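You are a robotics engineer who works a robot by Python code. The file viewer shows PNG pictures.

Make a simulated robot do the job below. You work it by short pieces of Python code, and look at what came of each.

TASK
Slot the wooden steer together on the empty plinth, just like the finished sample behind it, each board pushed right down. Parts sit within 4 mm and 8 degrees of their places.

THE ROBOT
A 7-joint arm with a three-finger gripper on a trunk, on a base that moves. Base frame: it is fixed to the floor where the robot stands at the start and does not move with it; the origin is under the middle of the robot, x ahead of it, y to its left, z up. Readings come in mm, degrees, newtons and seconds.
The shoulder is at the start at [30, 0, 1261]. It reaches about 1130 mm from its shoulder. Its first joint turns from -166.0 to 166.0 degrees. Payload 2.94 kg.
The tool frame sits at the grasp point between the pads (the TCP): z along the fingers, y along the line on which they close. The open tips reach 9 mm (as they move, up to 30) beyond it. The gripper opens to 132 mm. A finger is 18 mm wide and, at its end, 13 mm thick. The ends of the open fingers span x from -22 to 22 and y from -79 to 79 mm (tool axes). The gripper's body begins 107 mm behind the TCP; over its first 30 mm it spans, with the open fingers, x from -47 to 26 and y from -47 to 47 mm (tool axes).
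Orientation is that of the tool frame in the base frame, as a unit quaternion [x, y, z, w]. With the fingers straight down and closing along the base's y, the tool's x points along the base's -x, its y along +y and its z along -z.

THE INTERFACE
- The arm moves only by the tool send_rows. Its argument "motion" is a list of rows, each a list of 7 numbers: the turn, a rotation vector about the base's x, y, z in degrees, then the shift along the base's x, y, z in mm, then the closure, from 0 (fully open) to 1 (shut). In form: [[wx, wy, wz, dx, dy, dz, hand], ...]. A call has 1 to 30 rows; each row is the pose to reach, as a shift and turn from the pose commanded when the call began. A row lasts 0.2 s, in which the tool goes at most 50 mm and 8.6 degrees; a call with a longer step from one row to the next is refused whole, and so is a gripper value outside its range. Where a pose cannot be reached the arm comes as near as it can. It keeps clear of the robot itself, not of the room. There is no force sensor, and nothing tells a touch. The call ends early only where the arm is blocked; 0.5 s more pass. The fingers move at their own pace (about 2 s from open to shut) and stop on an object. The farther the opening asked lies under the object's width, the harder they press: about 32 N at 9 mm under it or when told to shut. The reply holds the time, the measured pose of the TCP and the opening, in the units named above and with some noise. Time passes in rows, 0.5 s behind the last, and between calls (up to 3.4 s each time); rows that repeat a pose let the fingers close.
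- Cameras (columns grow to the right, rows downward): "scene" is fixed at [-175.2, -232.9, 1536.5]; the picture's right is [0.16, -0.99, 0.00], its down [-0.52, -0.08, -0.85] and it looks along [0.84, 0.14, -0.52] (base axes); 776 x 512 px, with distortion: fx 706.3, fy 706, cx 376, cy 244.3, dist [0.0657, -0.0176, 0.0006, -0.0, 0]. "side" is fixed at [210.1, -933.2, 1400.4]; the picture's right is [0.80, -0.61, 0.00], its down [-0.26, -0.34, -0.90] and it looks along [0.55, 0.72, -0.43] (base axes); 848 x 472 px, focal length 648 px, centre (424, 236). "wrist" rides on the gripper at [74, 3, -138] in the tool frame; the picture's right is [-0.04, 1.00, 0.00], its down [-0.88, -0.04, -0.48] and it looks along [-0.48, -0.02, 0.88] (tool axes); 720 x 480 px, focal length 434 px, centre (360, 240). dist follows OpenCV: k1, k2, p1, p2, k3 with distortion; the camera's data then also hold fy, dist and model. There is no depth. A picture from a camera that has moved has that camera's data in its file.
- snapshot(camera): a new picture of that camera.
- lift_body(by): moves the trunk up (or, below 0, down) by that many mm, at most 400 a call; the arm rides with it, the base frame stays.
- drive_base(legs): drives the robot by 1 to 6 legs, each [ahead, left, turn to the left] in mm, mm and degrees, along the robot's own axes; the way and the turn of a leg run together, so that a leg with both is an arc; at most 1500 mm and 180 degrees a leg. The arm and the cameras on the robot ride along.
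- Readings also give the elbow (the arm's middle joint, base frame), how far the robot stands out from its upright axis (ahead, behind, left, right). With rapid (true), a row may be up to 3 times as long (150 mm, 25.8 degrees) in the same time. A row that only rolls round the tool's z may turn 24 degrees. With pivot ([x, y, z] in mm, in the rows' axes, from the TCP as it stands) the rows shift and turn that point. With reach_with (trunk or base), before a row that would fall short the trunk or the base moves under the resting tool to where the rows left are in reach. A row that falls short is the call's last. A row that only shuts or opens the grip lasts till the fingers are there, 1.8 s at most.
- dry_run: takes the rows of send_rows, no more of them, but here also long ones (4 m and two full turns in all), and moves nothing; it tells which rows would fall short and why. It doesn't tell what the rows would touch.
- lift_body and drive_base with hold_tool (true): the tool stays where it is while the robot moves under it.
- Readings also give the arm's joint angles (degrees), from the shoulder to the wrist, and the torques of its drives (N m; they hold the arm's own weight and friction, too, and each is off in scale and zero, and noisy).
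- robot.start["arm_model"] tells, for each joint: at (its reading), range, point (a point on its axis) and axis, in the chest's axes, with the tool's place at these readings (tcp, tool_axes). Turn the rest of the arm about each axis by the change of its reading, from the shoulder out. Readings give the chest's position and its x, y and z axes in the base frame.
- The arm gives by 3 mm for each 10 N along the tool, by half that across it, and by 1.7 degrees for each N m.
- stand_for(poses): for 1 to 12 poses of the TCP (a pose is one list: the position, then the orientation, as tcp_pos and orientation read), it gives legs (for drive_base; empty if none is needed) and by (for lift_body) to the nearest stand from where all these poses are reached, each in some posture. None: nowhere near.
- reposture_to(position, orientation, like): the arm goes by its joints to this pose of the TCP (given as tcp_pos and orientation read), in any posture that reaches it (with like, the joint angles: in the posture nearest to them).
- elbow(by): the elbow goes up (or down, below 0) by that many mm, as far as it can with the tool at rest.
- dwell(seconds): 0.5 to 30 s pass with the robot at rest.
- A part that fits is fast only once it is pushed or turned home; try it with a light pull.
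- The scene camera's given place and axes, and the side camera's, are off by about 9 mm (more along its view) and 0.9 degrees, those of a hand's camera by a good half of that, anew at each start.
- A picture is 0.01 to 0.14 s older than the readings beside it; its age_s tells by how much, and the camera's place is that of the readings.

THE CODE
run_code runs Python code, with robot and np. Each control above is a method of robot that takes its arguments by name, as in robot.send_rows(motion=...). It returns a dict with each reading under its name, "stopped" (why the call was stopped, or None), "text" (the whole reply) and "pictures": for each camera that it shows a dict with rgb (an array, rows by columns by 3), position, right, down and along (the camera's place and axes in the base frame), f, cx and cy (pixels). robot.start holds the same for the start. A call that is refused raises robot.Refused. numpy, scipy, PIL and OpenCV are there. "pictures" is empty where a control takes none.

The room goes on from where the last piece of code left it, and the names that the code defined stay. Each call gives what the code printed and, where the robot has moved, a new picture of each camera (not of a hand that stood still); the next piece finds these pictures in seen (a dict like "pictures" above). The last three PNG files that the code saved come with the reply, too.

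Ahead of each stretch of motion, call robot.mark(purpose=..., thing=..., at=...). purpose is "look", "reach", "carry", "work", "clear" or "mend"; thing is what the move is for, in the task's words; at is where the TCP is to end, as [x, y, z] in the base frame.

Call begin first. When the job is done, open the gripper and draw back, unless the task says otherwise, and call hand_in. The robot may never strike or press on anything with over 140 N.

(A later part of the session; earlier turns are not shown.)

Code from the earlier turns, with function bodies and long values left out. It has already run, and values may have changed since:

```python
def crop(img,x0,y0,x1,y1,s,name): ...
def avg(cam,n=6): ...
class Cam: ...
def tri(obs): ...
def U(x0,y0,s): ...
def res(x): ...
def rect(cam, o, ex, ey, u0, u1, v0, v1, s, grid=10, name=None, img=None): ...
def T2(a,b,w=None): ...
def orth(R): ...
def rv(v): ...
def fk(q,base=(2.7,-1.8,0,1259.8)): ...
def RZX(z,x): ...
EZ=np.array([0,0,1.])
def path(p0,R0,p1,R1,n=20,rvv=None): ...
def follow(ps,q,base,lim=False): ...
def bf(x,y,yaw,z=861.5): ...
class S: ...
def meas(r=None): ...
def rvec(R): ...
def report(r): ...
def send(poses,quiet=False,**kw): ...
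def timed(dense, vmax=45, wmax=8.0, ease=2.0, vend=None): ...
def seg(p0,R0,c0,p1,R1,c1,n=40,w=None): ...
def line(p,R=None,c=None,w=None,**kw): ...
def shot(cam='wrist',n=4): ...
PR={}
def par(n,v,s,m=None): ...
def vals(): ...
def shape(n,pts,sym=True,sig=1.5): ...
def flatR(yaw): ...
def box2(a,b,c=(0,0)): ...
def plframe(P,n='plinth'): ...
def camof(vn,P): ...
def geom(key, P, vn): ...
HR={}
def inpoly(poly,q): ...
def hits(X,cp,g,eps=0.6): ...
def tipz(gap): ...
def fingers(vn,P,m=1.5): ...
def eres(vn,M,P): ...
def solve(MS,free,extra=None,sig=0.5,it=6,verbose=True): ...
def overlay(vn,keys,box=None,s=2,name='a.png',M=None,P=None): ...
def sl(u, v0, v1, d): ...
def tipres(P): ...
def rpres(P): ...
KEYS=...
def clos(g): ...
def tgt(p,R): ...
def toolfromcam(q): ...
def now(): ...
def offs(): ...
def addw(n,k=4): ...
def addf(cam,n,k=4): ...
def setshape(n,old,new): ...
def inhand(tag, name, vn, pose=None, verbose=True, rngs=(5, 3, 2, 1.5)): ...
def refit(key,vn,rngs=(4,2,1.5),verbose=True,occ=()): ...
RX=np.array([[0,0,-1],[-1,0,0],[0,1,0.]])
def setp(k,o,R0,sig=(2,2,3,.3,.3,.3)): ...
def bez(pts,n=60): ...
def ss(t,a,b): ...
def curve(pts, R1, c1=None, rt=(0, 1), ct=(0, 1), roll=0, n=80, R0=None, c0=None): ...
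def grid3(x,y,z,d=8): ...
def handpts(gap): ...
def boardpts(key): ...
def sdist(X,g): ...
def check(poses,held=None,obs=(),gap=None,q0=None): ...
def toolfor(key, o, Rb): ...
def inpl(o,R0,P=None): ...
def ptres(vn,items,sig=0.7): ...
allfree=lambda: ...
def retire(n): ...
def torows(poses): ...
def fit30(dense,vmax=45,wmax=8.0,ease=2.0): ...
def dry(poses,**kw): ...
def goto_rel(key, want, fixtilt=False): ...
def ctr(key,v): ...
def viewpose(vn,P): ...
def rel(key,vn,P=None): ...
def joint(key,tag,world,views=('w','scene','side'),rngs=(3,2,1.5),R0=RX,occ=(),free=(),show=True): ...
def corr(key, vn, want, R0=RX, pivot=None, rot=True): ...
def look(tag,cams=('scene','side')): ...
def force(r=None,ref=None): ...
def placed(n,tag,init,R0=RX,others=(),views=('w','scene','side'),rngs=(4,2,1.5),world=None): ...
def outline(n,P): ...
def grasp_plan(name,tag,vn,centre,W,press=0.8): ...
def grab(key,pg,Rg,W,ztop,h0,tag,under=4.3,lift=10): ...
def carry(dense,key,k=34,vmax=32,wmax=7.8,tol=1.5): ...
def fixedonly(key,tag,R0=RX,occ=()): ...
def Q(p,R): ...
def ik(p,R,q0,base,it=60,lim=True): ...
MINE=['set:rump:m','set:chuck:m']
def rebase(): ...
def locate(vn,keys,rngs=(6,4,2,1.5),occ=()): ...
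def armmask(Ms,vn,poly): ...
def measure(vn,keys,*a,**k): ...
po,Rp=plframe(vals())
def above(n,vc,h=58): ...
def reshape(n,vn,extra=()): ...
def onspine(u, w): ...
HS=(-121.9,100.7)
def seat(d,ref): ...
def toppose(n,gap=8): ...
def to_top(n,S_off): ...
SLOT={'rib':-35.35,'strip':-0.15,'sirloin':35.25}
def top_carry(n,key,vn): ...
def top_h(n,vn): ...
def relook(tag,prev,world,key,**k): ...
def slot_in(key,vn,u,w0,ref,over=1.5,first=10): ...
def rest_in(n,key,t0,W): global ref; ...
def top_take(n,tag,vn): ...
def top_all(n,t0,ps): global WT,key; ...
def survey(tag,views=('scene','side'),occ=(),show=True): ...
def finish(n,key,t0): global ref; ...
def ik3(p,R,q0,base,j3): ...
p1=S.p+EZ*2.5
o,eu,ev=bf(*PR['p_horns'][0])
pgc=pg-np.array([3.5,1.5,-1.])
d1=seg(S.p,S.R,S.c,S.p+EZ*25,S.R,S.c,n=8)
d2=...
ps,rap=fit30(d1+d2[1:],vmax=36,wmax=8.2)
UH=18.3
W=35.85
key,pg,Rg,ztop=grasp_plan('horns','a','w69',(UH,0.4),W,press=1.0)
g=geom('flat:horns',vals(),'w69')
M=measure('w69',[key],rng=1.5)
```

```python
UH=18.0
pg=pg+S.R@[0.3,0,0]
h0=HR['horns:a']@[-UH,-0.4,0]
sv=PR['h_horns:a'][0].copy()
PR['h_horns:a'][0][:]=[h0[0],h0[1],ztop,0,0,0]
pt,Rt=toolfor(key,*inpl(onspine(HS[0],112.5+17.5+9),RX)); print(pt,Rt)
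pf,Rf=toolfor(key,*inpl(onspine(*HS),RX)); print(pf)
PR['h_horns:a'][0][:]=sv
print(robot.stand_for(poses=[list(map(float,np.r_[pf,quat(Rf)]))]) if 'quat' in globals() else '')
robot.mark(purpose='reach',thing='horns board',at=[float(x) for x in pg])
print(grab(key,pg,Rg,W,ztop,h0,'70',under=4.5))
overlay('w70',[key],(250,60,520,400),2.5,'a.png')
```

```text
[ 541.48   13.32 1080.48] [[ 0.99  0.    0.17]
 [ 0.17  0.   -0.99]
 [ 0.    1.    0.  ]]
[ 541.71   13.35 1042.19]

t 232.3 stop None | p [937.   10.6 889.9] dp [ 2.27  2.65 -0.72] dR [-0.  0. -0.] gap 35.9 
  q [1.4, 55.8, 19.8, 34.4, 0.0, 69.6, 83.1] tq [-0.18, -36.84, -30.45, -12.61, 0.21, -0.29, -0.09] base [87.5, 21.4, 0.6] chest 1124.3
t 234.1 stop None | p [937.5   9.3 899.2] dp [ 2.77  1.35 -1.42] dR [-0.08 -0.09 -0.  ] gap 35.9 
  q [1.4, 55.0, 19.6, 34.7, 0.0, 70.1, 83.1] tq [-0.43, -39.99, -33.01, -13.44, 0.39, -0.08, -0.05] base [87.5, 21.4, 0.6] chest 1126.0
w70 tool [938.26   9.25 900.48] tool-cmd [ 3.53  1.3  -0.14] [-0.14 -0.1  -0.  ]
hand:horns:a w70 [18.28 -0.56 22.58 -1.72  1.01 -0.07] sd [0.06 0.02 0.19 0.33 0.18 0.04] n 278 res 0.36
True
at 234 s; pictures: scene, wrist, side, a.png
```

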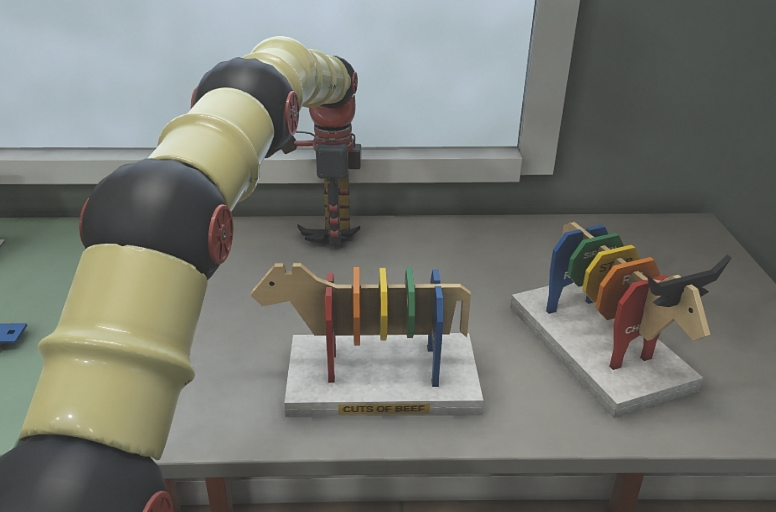

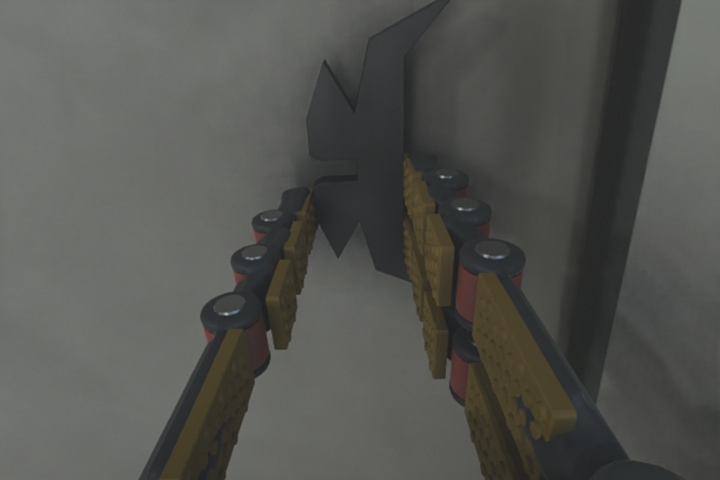

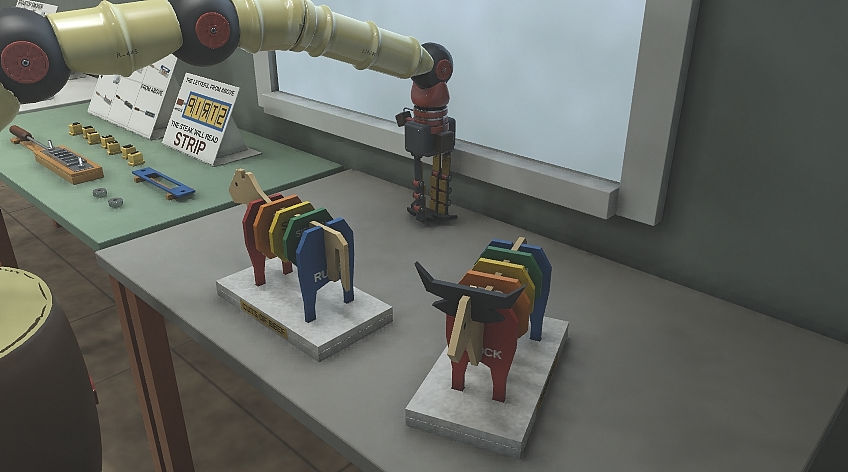

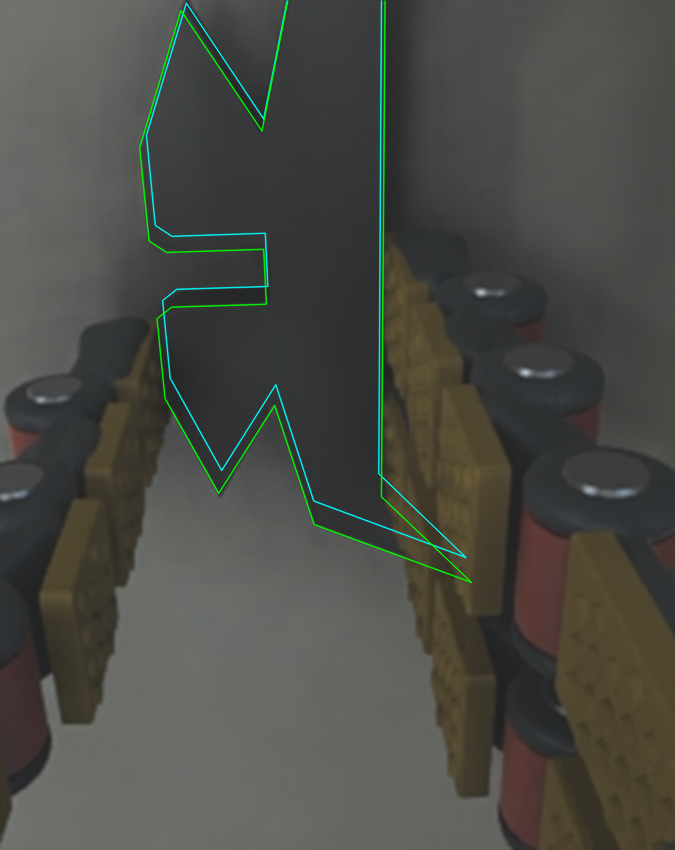

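```python
PR['h_horns:a'][0][3:5]=0; PR['h_horns:a'][1][:]=PR['h_horns:a'][0]; print(PR['h_horns:a'])
WORLD=MINE+['pl:plinth']
pt,Rt=toolfor(key,*inpl(onspine(HS[0],112.5+17.5+9),RX)); pt=pt-[2.5,1.5,0]; print(pt,Rt)
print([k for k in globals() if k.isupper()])
for roll in (-180,-150,-120,0):
    dense=curve([S.p,S.p+[0,0,60],S.p+[-130,20,200],pt+[60,40,70],pt+[0,0,45],pt],Rt,rt=(0.15,0.9),roll=roll)
    ps=timed(dense,vmax=32,wmax=7.8,ease=3); print(roll,len(ps))
    try: check(ps,key,WORLD,35.9)
    except Exception as e: print(e)
```

```text
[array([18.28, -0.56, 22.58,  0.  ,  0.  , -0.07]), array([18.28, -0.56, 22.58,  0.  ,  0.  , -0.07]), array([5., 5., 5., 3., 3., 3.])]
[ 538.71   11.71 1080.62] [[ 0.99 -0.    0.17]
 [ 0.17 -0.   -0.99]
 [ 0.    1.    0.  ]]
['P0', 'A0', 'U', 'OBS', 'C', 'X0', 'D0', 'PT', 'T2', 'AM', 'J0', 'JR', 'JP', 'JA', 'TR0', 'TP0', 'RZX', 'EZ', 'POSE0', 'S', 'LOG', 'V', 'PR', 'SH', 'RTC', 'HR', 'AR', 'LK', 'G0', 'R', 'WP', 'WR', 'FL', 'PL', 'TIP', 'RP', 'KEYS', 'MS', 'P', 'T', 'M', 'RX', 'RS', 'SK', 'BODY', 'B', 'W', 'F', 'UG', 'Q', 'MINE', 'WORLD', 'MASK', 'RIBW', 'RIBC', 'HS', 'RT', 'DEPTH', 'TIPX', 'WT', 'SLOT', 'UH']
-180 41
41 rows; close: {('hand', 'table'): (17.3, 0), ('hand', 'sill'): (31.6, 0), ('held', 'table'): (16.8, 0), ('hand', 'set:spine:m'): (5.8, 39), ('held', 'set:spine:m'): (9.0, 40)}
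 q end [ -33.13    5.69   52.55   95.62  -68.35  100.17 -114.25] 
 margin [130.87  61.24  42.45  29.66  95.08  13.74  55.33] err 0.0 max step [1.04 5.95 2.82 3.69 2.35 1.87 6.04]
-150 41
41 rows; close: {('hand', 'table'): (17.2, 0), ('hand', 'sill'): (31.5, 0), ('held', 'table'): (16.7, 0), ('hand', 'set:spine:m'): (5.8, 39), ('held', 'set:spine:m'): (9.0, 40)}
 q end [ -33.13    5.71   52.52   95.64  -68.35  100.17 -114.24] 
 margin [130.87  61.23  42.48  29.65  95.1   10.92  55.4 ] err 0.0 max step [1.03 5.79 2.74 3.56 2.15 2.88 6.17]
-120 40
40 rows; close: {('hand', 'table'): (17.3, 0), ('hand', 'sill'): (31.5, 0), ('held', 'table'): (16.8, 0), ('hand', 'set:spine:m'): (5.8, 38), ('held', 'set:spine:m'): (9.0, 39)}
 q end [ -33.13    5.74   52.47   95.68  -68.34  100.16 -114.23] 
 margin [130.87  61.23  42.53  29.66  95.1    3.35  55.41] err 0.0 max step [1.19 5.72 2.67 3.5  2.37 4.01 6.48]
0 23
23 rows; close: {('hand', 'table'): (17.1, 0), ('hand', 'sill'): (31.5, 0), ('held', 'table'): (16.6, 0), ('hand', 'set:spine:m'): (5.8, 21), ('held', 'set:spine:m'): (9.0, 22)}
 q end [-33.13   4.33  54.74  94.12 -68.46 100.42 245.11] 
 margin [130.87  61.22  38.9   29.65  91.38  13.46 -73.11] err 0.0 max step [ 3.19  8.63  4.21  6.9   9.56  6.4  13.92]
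at 234 s; pictures: none, as the robot has not moved
```

```python
dense=curve([S.p,S.p+[0,0,60],S.p+[-130,20,200],pt+[60,40,70],pt+[0,0,45],pt],Rt,rt=(0.15,0.9),roll=-180)
print(len(timed(dense[:35],vmax=32,wmax=7.8,ease=2.5)),len(timed(dense[34:],vmax=32,wmax=7.8,ease=2.5)))
robot.mark(purpose='carry',thing='horns board',at=[float(x) for x in pf])
ok=carry(dense,key,k=34); print(ok)
if ok:
    look('71'); overlay('w71',[key]+WORLD,None,1.5,'a.png')
```

```text
16 28
every row is in reach
t 237.7 stop None | p [ 764.7   30.5 1069.4] dp [ 2.53  4.17 -0.89] dR [0.08 0.11 0.22] gap 35.9 
  q [-9.7, 28.1, 25.9, 57.5, -23.7, 87.0, 21.9] tq [-0.67, -32.25, -33.26, -11.94, -0.44, 0.54, -0.09] base [87.5, 21.4, 0.6] chest 1124.4
t 244.4 stop None | p [ 541.9   15.2 1079.5] dp [ 3.19  3.49 -1.12] dR [-0.23 -0.19 -0.1 ] gap 35.9 
  q [-33.5, 16.4, 34.2, 107.8, -67.3, 98.8, -109.4] tq [-0.62, -22.2, -21.84, -5.83, -0.45, 1.71, -0.01] base [87.5, 21.4, 0.6] chest 1124.0
True
w71 tool [ 541.92   13.52 1079.31] tool-cmd [ 3.2   1.81 -1.31] [-0.06 -0.17 -0.05]
at 244 s; pictures: scene, wrist, side, a.png
```

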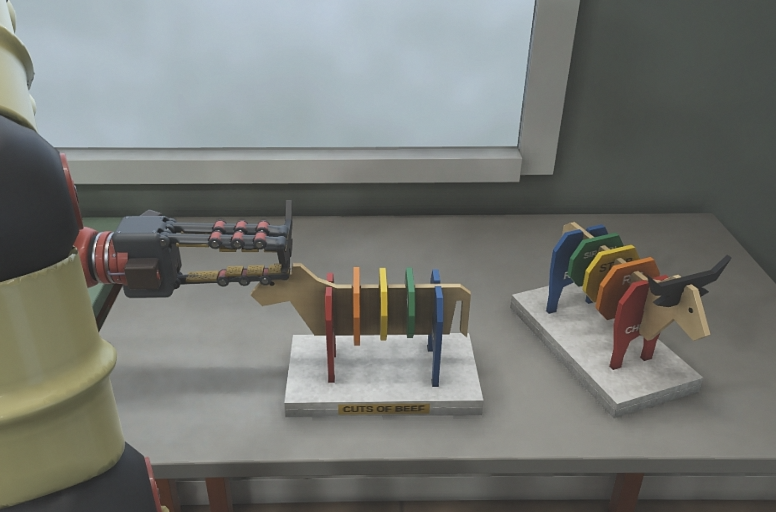

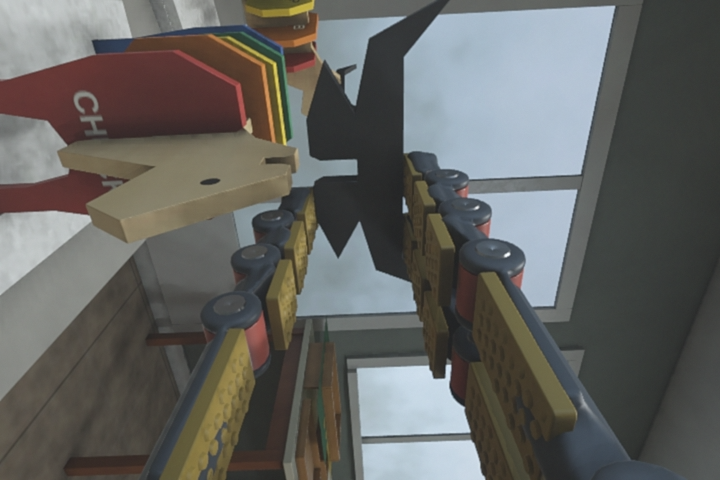

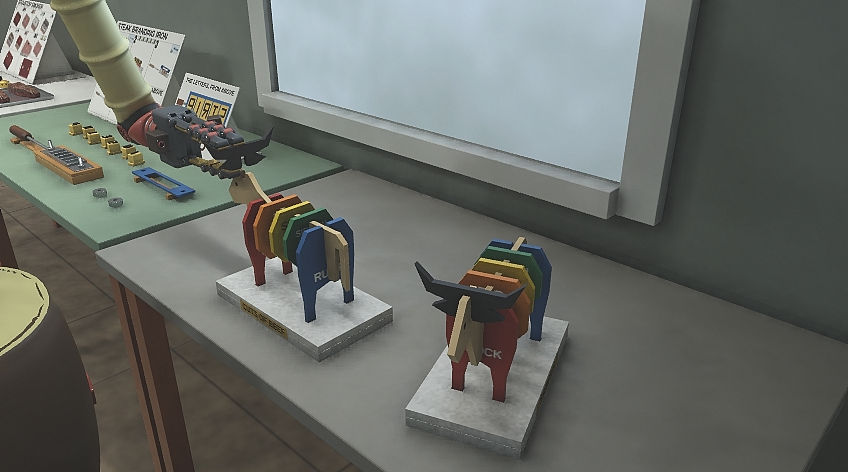

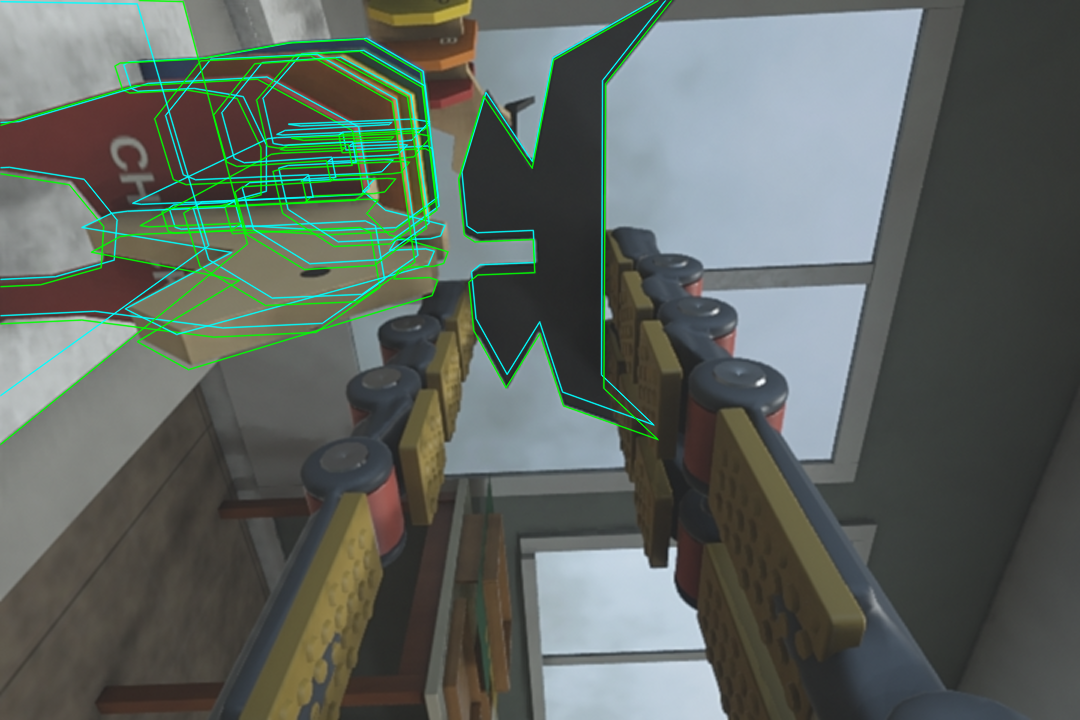

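```python
Ms=joint(key,'71',WORLD,rngs=(4,3,2,1.5,1.5))
print('want',onspine(HS[0],112.5+17.5+9))
fixedonly(key,'71',occ=WORLD)
overlay('w71',[key,'set:spine:m'],(200,90,420,290),4,'a.png',Ms['w71'])
overlay('scene71',[key,'set:spine:m'],(240,190,340,310),7,'b.png',Ms['scene71'])
overlay('side71',[key,'set:spine:m'],(200,115,300,215),8,'c.png',Ms['side71'])
```

```text
('w', 'scene', 'side') o [-126.5     0.8   194.11] rot [ 0.14 -0.86  0.15] h [18.02 -0.45 23.52 -0.75  0.28  0.01] n [-0.37  1.21 -0.07 -0.04  0.1  -0.08] {'w71': (807, 0.31), 'scene71': (50, 0.18), 'side71': (34, 0.21)}
want [-126.04    0.52  195.32]
fixed cams only [-126.46    0.36  194.17    0.27   -0.69   -0.01] [0.14 0.28 0.18 0.21 0.35 0.14]
at 244 s; pictures: a.png, b.png, c.png
```

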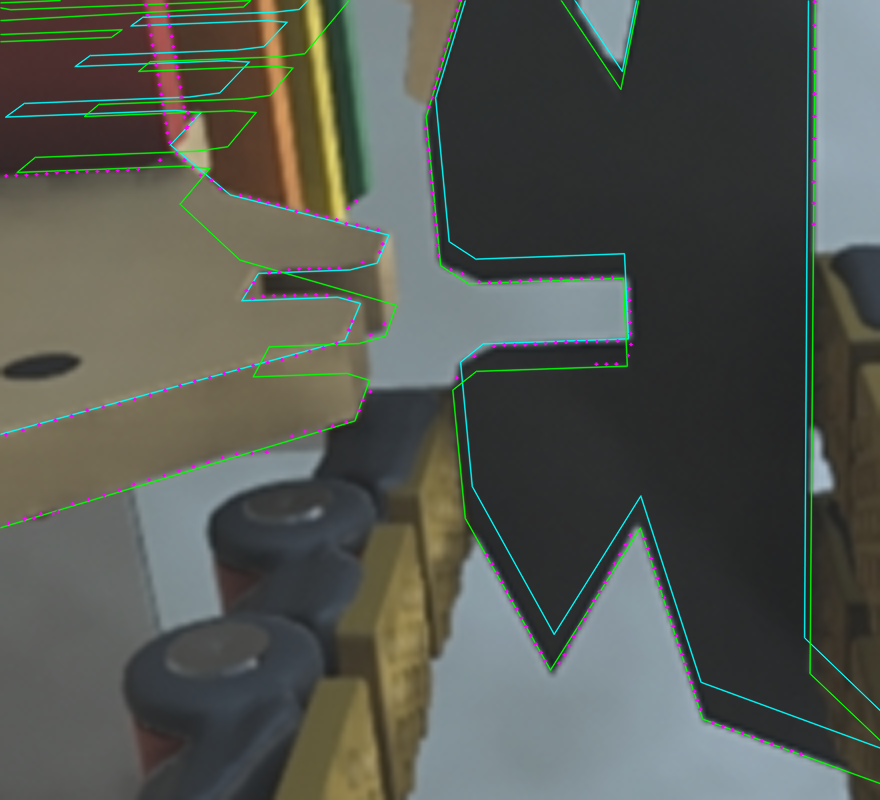

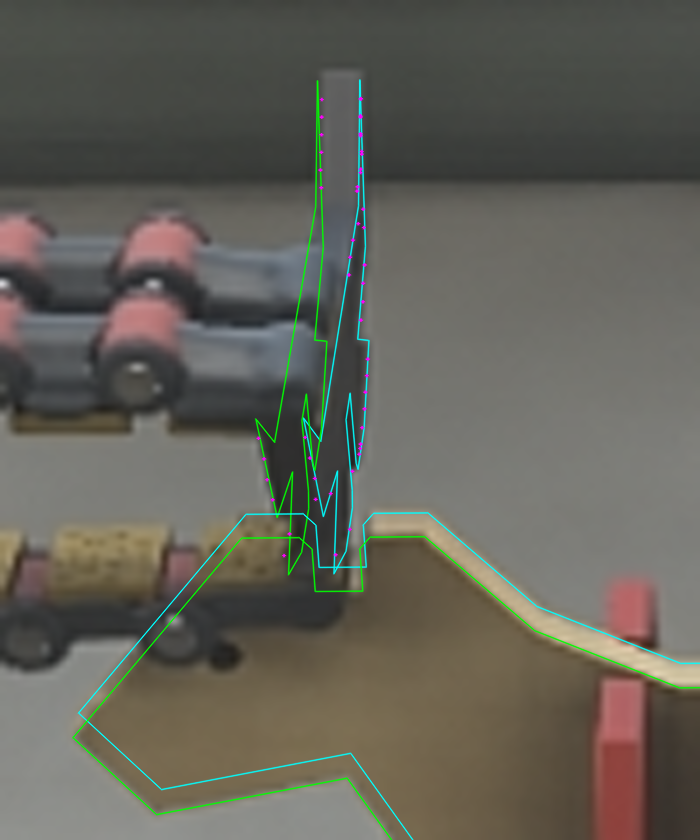

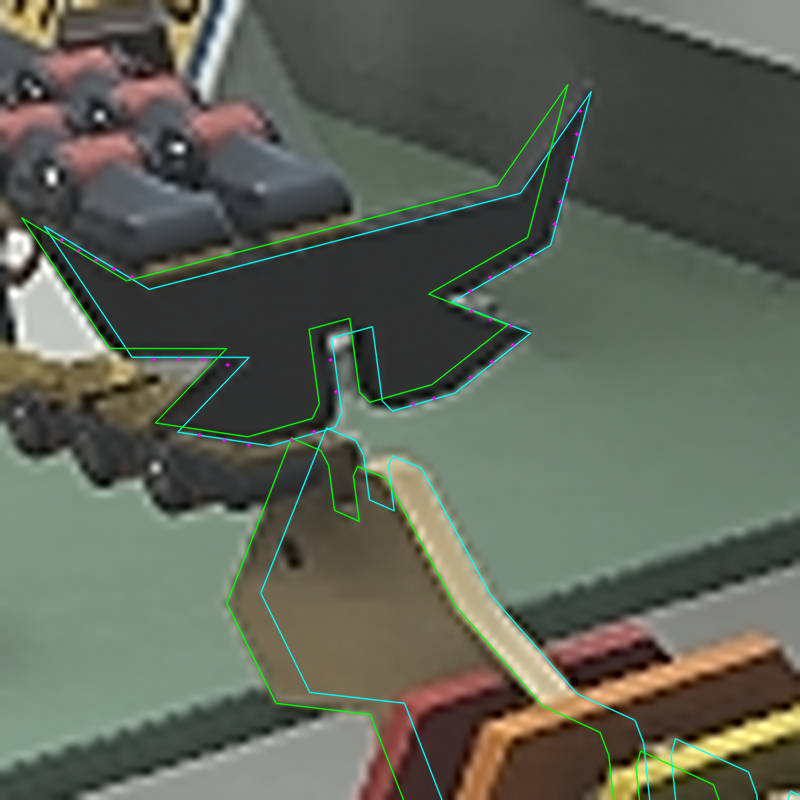

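```python
ref=S.last
pn,Rn=corr(key,'w71',onspine(HS[0],112.5+3),rot=False); print(pn-S.p)
r=send(timed(curve([S.p,[pn[0],pn[1],S.p[2]-1],[pn[0],pn[1],S.p[2]-4],[pn[0],pn[1],S.p[2]-8],pn],Rn),vmax=6,ease=2)); F=force(ref=ref); print('F',F)
o=relook('72','71',WORLD,key); want=onspine(*HS); d=want-o; print('to go',d)
fixedonly(key,'72',occ=WORLD)
overlay('w72',[key,'set:spine:m'],(220,90,440,290),4,'a.png')
overlay('scene72',[key,'set:spine:m'],(240,200,340,320),7,'b.png')
```

```text
[ -0.06  -0.48 -22.3 ]
t 246.1 stop None | p [ 541.5   14.5 1056.3] dp [ 2.85  3.27 -2.03] dR [-0.23 -0.19 -0.1 ] gap 35.9 
  q [-33.5, 18.1, 36.5, 105.8, -67.1, 98.0, -107.5] tq [-0.85, -21.62, -22.85, -5.32, -0.33, 1.77, -0.06] base [87.5, 21.4, 0.6] chest 1124.0
F [ 0.63 -0.39 -0.08]
w72 tool [ 543.58   14.16 1058.04] tool-cmd [ 4.93  2.93 -0.28] [-0.12 -0.21 -0.1 ]
('w', 'scene', 'side') o [-125.87    1.02  171.36] rot [ 0.03 -0.36  0.12] h [17.82 -0.44 23.9  -0.26  0.21 -0.01] n [-1.59  0.38 -1.53  0.02  0.22  0.01] {'w72': (737, 0.3), 'scene72': (58, 0.24), 'side72': (34, 0.19)}
to go [ -0.17  -0.27 -14.34]
fixed cams only [-125.69    0.85  171.71    0.11   -0.19   -0.09] [0.14 0.29 0.18 0.21 0.37 0.14]
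at 246 s; pictures: scene, wrist, side, a.png, b.png
```

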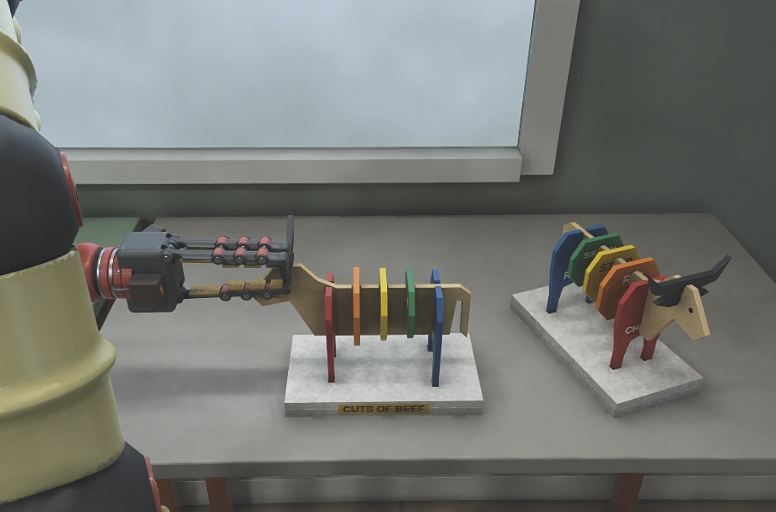

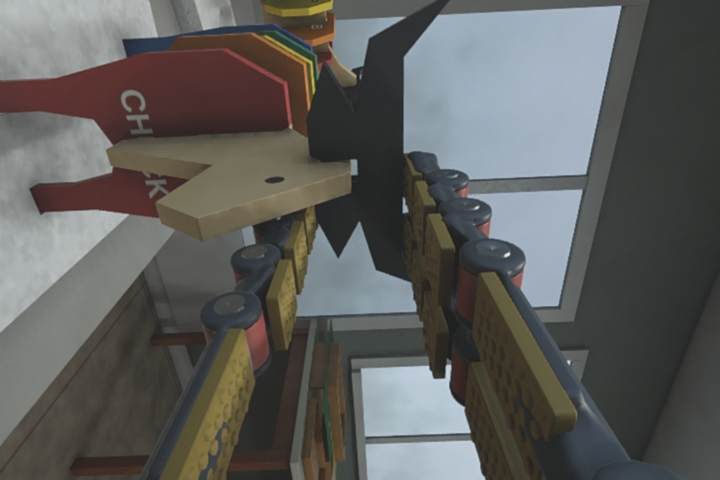

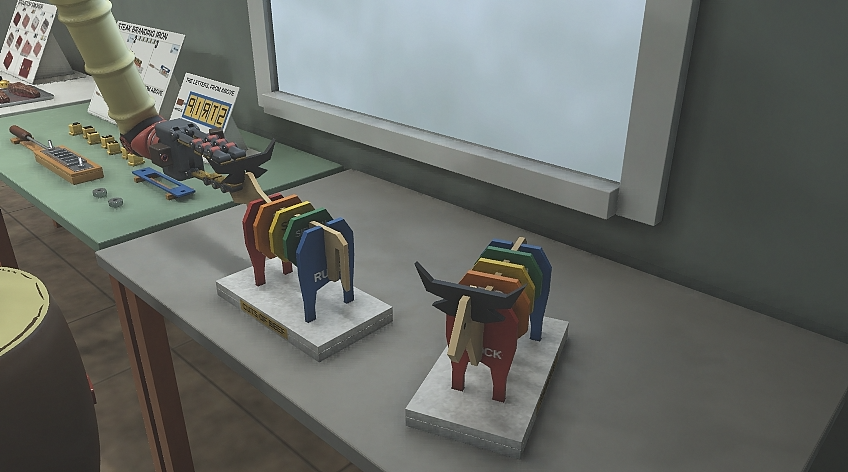

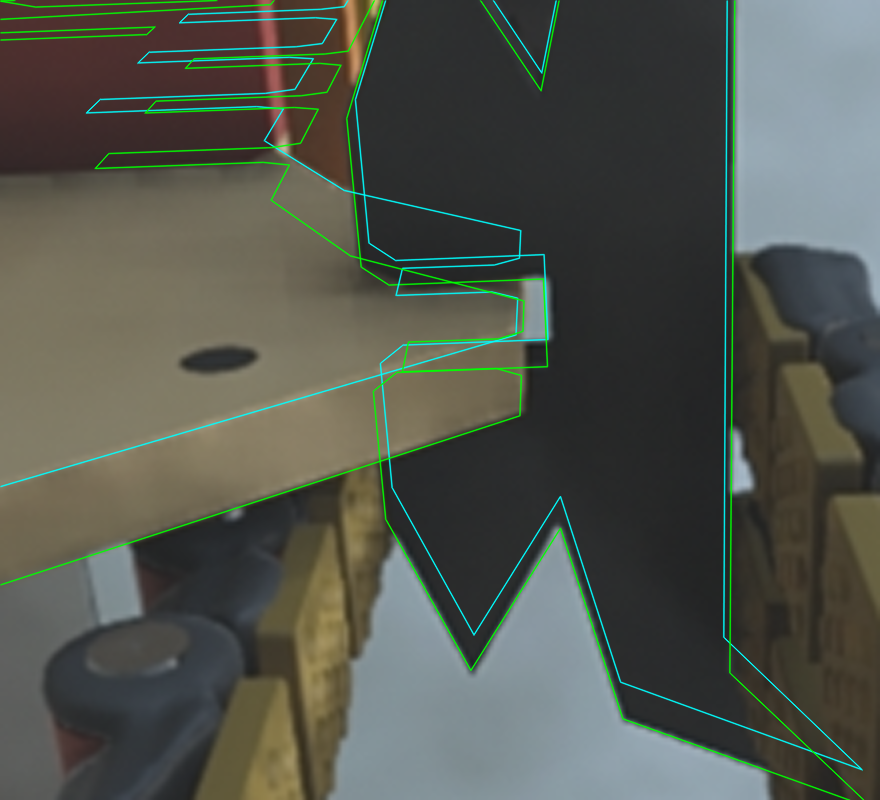

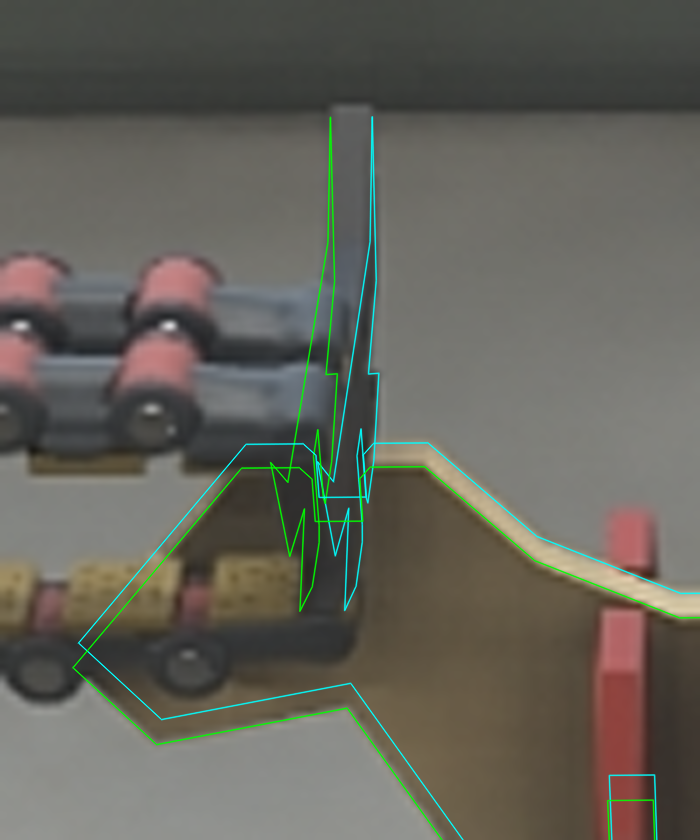

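```python
dd=Rp@np.r_[d[:2],0]
robot.mark(purpose='work',thing='horns board',at=[float(x) for x in S.p+dd+EZ*(d[2]-0.7)])
r=send(timed(curve([S.p,S.p+dd,S.p+dd-EZ*4,S.p+dd+EZ*(d[2]-0.7)],S.R),vmax=4,ease=1)); F=force(ref=ref); print('F',F)
o=relook('73','72',WORLD,key); print('to go',want-o)
fixedonly(key,'73',occ=WORLD)
overlay('w73',[key,'set:spine:m'],(220,90,440,290),4,'a.png')
```

```text
t 247.3 stop None | p [ 541.2   15.  1041.1] dp [ 2.84  3.65 -2.19] dR [-0.23 -0.19 -0.1 ] gap 35.9 
  q [-33.5, 19.7, 37.3, 104.9, -66.9, 97.5, -106.2] tq [-0.54, -22.64, -21.4, -5.41, -0.26, 1.78, 0.01] base [87.5, 21.4, 0.6] chest 1124.0
F [ 0.77  0.35 -0.09]
w73 tool [ 542.74   14.07 1041.77] tool-cmd [ 4.38  2.73 -1.52] [-0.07 -0.15 -0.12]
('w', 'scene', 'side') o [-126.49    1.17  156.86] rot [ 0.08 -0.56  0.19] h [17.98 -0.44 23.63 -0.42  0.25  0.03] n [-0.83  0.8   0.23 -0.07  0.15  0.06] {'w73': (719, 0.28), 'scene73': (51, 0.23), 'side73': (33, 0.36)}
to go [ 0.45 -0.42  0.16]
fixed cams only [-126.37    0.89  157.56    0.16   -0.1    -0.13] [0.15 0.27 0.19 0.21 0.42 0.14]
at 247 s; pictures: scene, wrist, side, a.png
```

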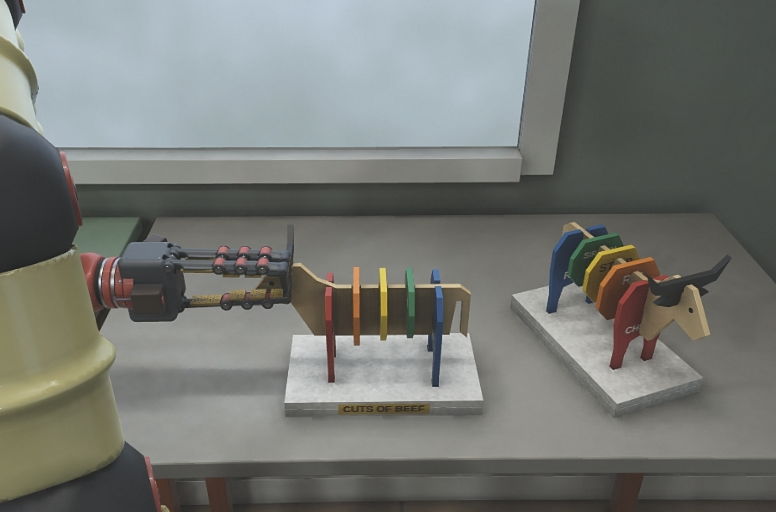

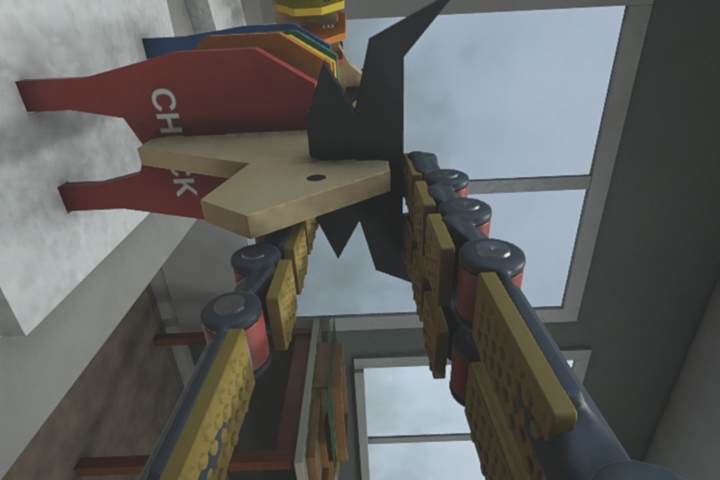

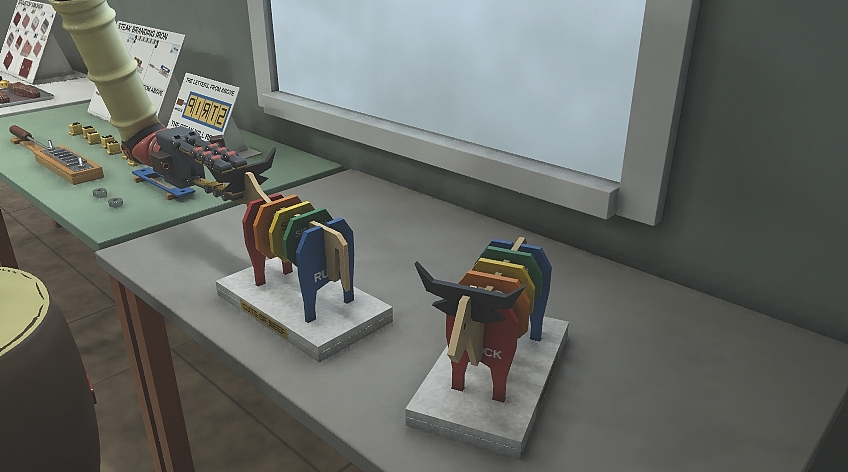

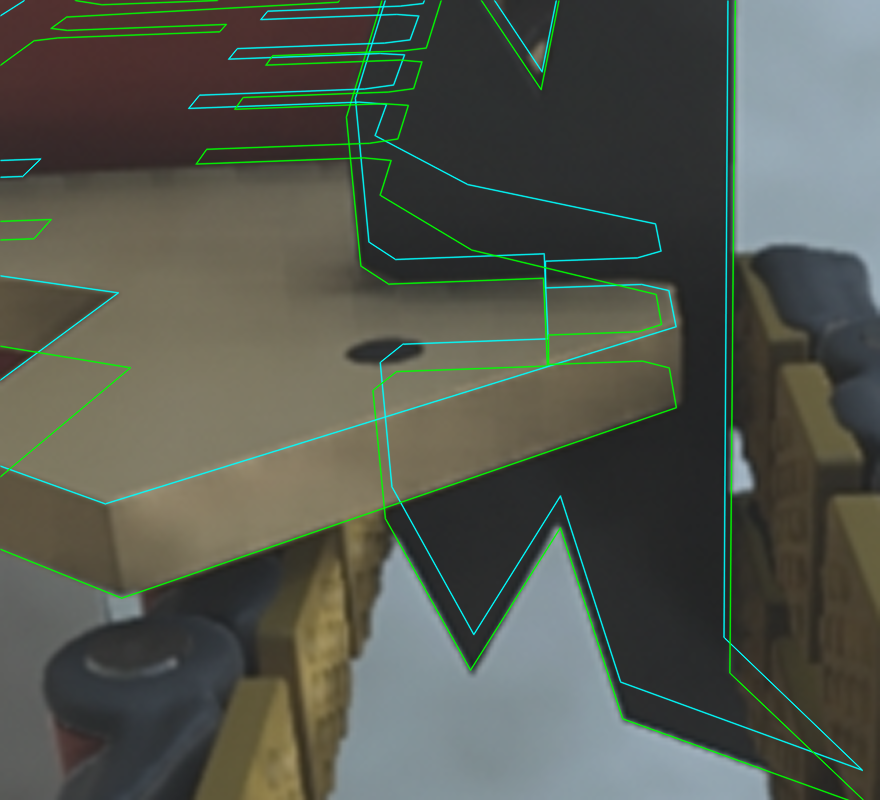

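```python
setp('horns:m',o,RX,(3,3,3,3,3,3))
u_,v_=Rp[:,0],Rp[:,1]
p0=S.p.copy(); pe=p0-u_*150-v_*30+EZ*45
c1=clos(W+15)
dense=curve([p0,p0-u_*45-v_*3,p0-u_*95-v_*12,pe],S.R,c1=clos(80),ct=(0.45,1),c0=c1)
ps=[(p0,S.R,c1)]+timed(dense,vmax=22,ease=3)
off=np.array([2.9,2.6,-1.4])
check([(p+off,R,c) for p,R,c in ps[4:]],None,WORLD+['set:horns:m'],51)
print([np.round((p-p0)@Rp,1) for p,_,_ in ps],[round(c,2) for _,_,c in ps])
if dry(ps):
    robot.mark(purpose='clear',thing='horns board',at=[float(x) for x in pe])
    r=send(ps[:1])
    print(r['finger_gap'])
    if r['finger_gap']>W+10:
        r=send(ps[1:])
        look('74')
```

```text
8 rows; close: {('hand', 'set:spine:m'): (11.3, 0)}
 q end [ -50.13   12.21   48.32   88.2   -53.53  109.76 -114.75] 
 margin [113.87  96.21  46.68  48.22 102.1    5.24  57.25] err 0.0 max step [2.26 1.61 2.85 3.05 1.86 1.72 1.19]
[array([0., 0., 0.]), array([-3.4, -0.2,  0. ]), array([-13.6,  -1.1,   0. ]), array([-30.6,  -2.9,   0.5]), array([-50.7,  -5.7,   2.1]), array([-70.6,  -9.2,   5.5]), array([-89.9, -13.3,  10.9]), array([-108.4,  -17.8,   18.4]), array([-125.8,  -22.6,   27.8]), array([-139.6,  -26.7,   37. ]), array([-147.4,  -29.2,   42.9]), array([-150.,  -30.,   45.])] [0.62, np.float64(0.62), np.float64(0.62), np.float64(0.62), np.float64(0.62), np.float64(0.61), np.float64(0.56), np.float64(0.5), np.float64(0.43), np.float64(0.4), np.float64(0.4), np.float64(0.39)]
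every row is in reach
t 248.3 stop None | p [ 541.3   14.7 1042.5] dp [ 2.94  3.35 -0.79] dR [-0.23 -0.19 -0.1 ] gap 50.4 
  q [-33.5, 19.6, 37.3, 105.0, -66.9, 97.5, -106.3] tq [-0.81, -22.34, -21.4, -5.39, -0.24, 1.74, -0.02] base [87.5, 21.4, 0.6] chest 1124.0
50.4
t 250.9 stop None | p [ 486.6  155.  1086.2] dp [ 3.62  1.06 -2.09] dR [-0.25 -0.03 -0.1 ] gap 79.4 
  q [-50.3, 20.4, 32.3, 100.1, -52.4, 107.5, -111.0] tq [-0.77, -23.1, -22.5, -6.86, -0.3, 1.74, -0.05] base [87.5, 21.4, 0.6] chest 1124.0
w74 tool [ 486.7   154.25 1087.52] tool-cmd [ 3.72  0.31 -0.77] [-0.07  0.03 -0.09]
at 251 s; pictures: scene, wrist, side
```

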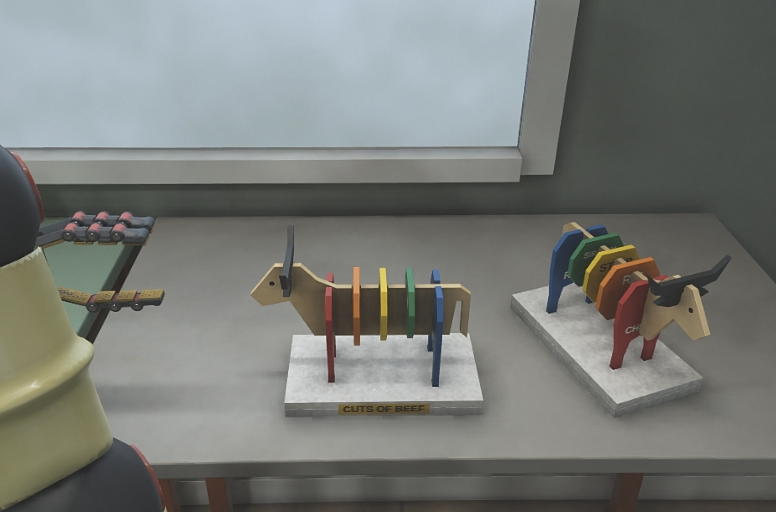

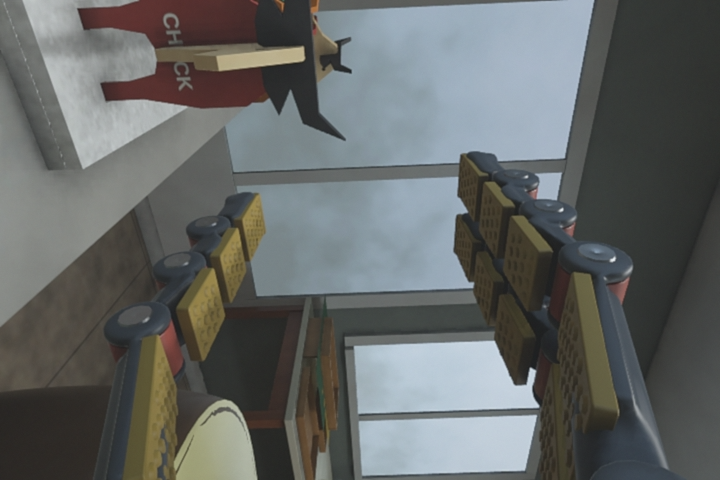

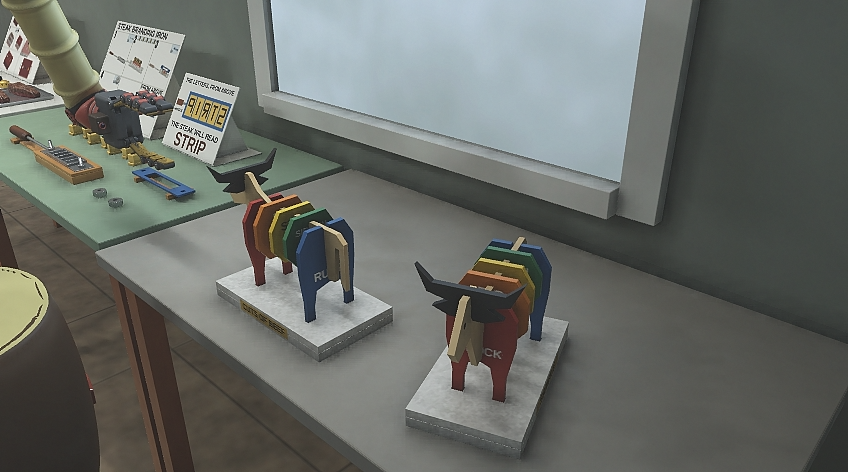

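```python
if 'set:horns:m' not in MINE: MINE.append('set:horns:m')
Ms=survey('74',show=False)
for k in MINE:
    n=k.split(':')[1]; a=PR['a_'+n+':m'][0]; s=PR['a_'+n+':s'][0]
    print(n,'mine',a,'sample',s,'diff mm',round(float(np.linalg.norm(a[:3]-s[:3])),2),'deg',round(float(np.linalg.norm(a[3:]-s[3:])),2))
from PIL import Image
a=Image.fromarray(robot.snapshot(camera='scene')['pictures']['scene']['rgb']).crop((230,200,750,430)).resize((1560,690),Image.LANCZOS); a.save('a.png')
b=Image.fromarray(robot.snapshot(camera='side')['pictures']['side']['rgb']).crop((190,130,600,470)).resize((1230,1020),Image.LANCZOS); b.save('b.png')
overlay('side74',MINE,(190,130,410,370),4,'c.png')
```

```text
rump mine [ 66.39   0.41 -11.69  -0.09   0.02  -0.15] sample [ 66.24   0.22 -11.88  -0.02   0.09  -0.05] diff mm 0.32 deg 0.14
chuck mine [-74.08  -0.04 -12.12  -0.28  -0.19  -0.24] sample [-74.54  -0.28 -11.46  -0.06   0.07  -0.16] diff mm 0.84 deg 0.34
spine mine [-0.27 -2.74 56.33  0.4   0.04 -0.12] sample [ 0.19 -4.13 56.78 -0.01 -0.02 -0.04] diff mm 1.53 deg 0.42
sirloin mine [ 30.95   0.73 106.85  -0.01   0.04  -0.48] sample [ 31.25  -0.   107.17  -0.1   -0.17   0.02] diff mm 0.85 deg 0.55
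rib mine [-39.4    0.95 106.92  -0.17  -0.16   0.26] sample [-39.18  -0.01 107.14   0.02   0.12   0.12] diff mm 1.01 deg 0.37
strip mine [ -4.03   0.75 106.07  -1.12  -0.48  -0.59] sample [ -4.04  -0.65 106.77  -0.03  -0.08  -0.08] diff mm 1.57 deg 1.27
horns mine [-126.3     0.75  156.94   -0.11   -0.09   -0.16] sample [-125.67   -0.04  157.05   -0.07    0.2    -0.12] diff mm 1.01 deg 0.3
at 251 s; pictures: a.png, b.png, c.png
```

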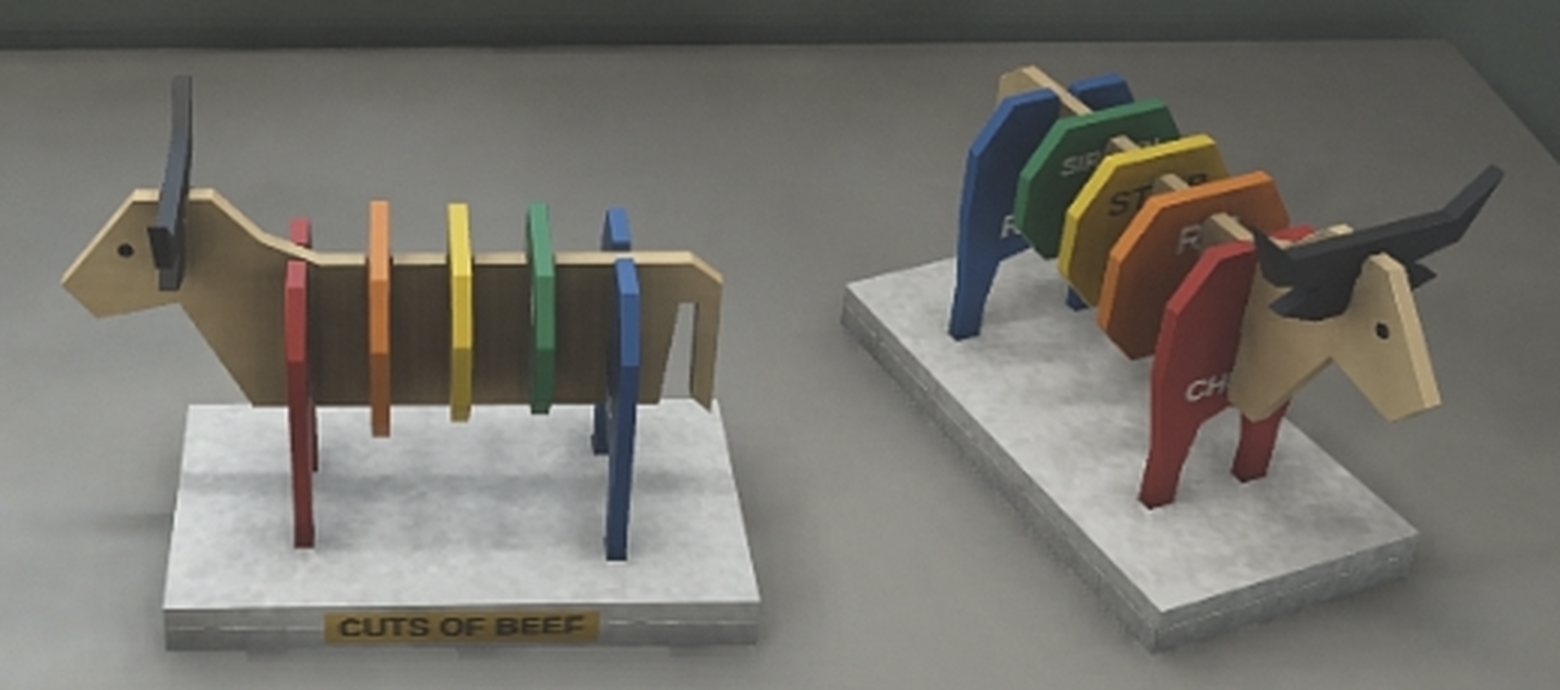

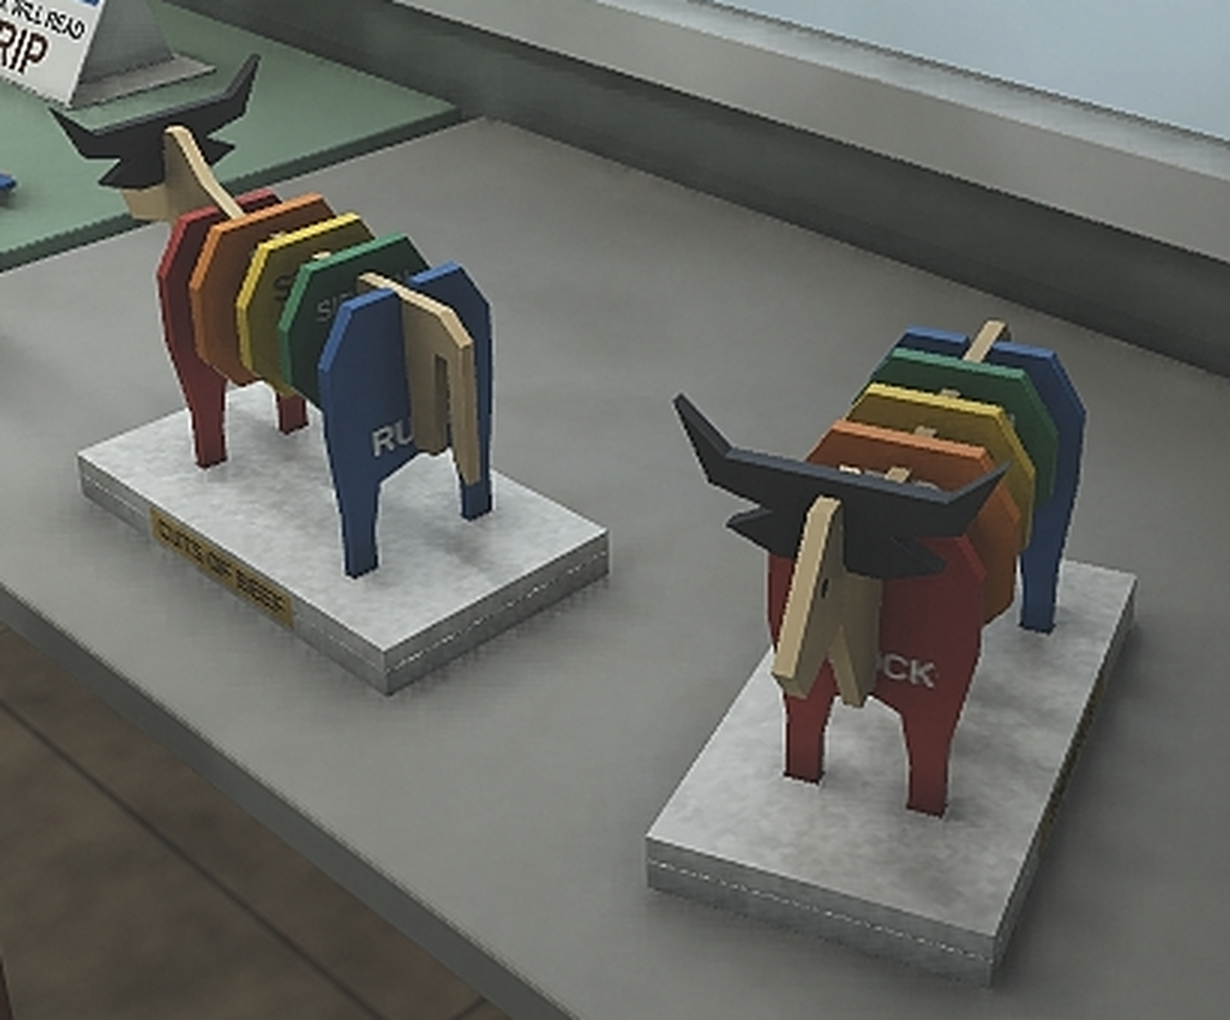

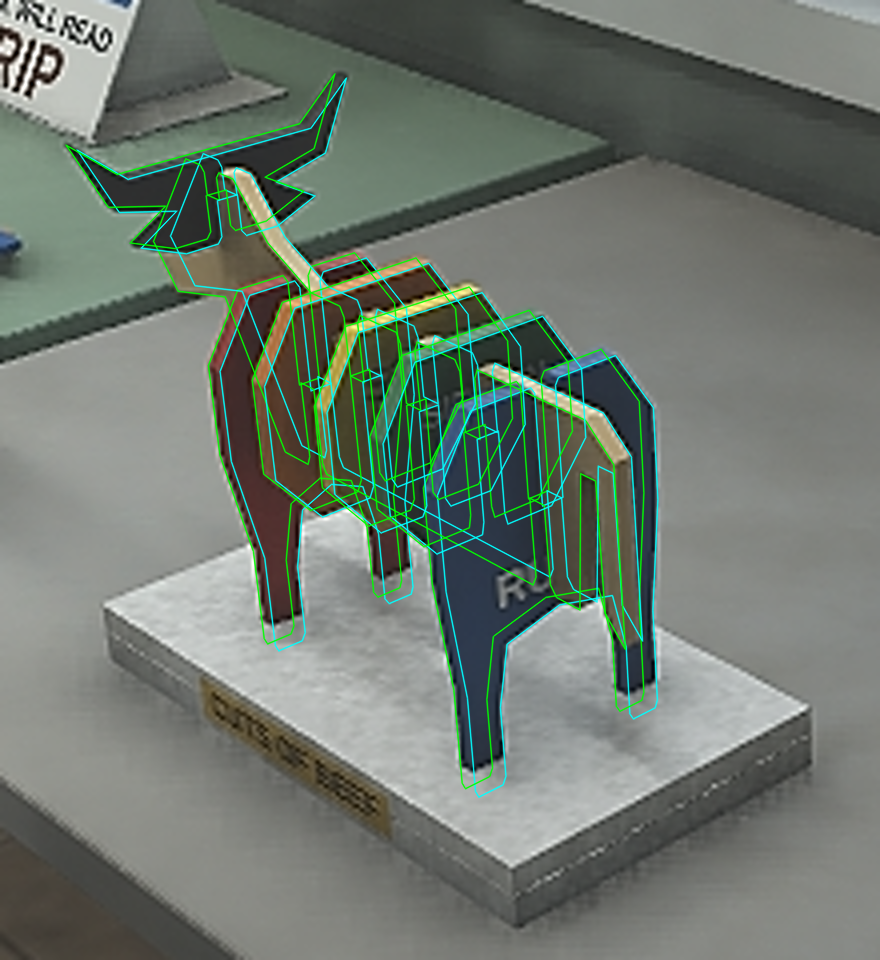

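Request:
hand_in()

```text
Handed in.
```

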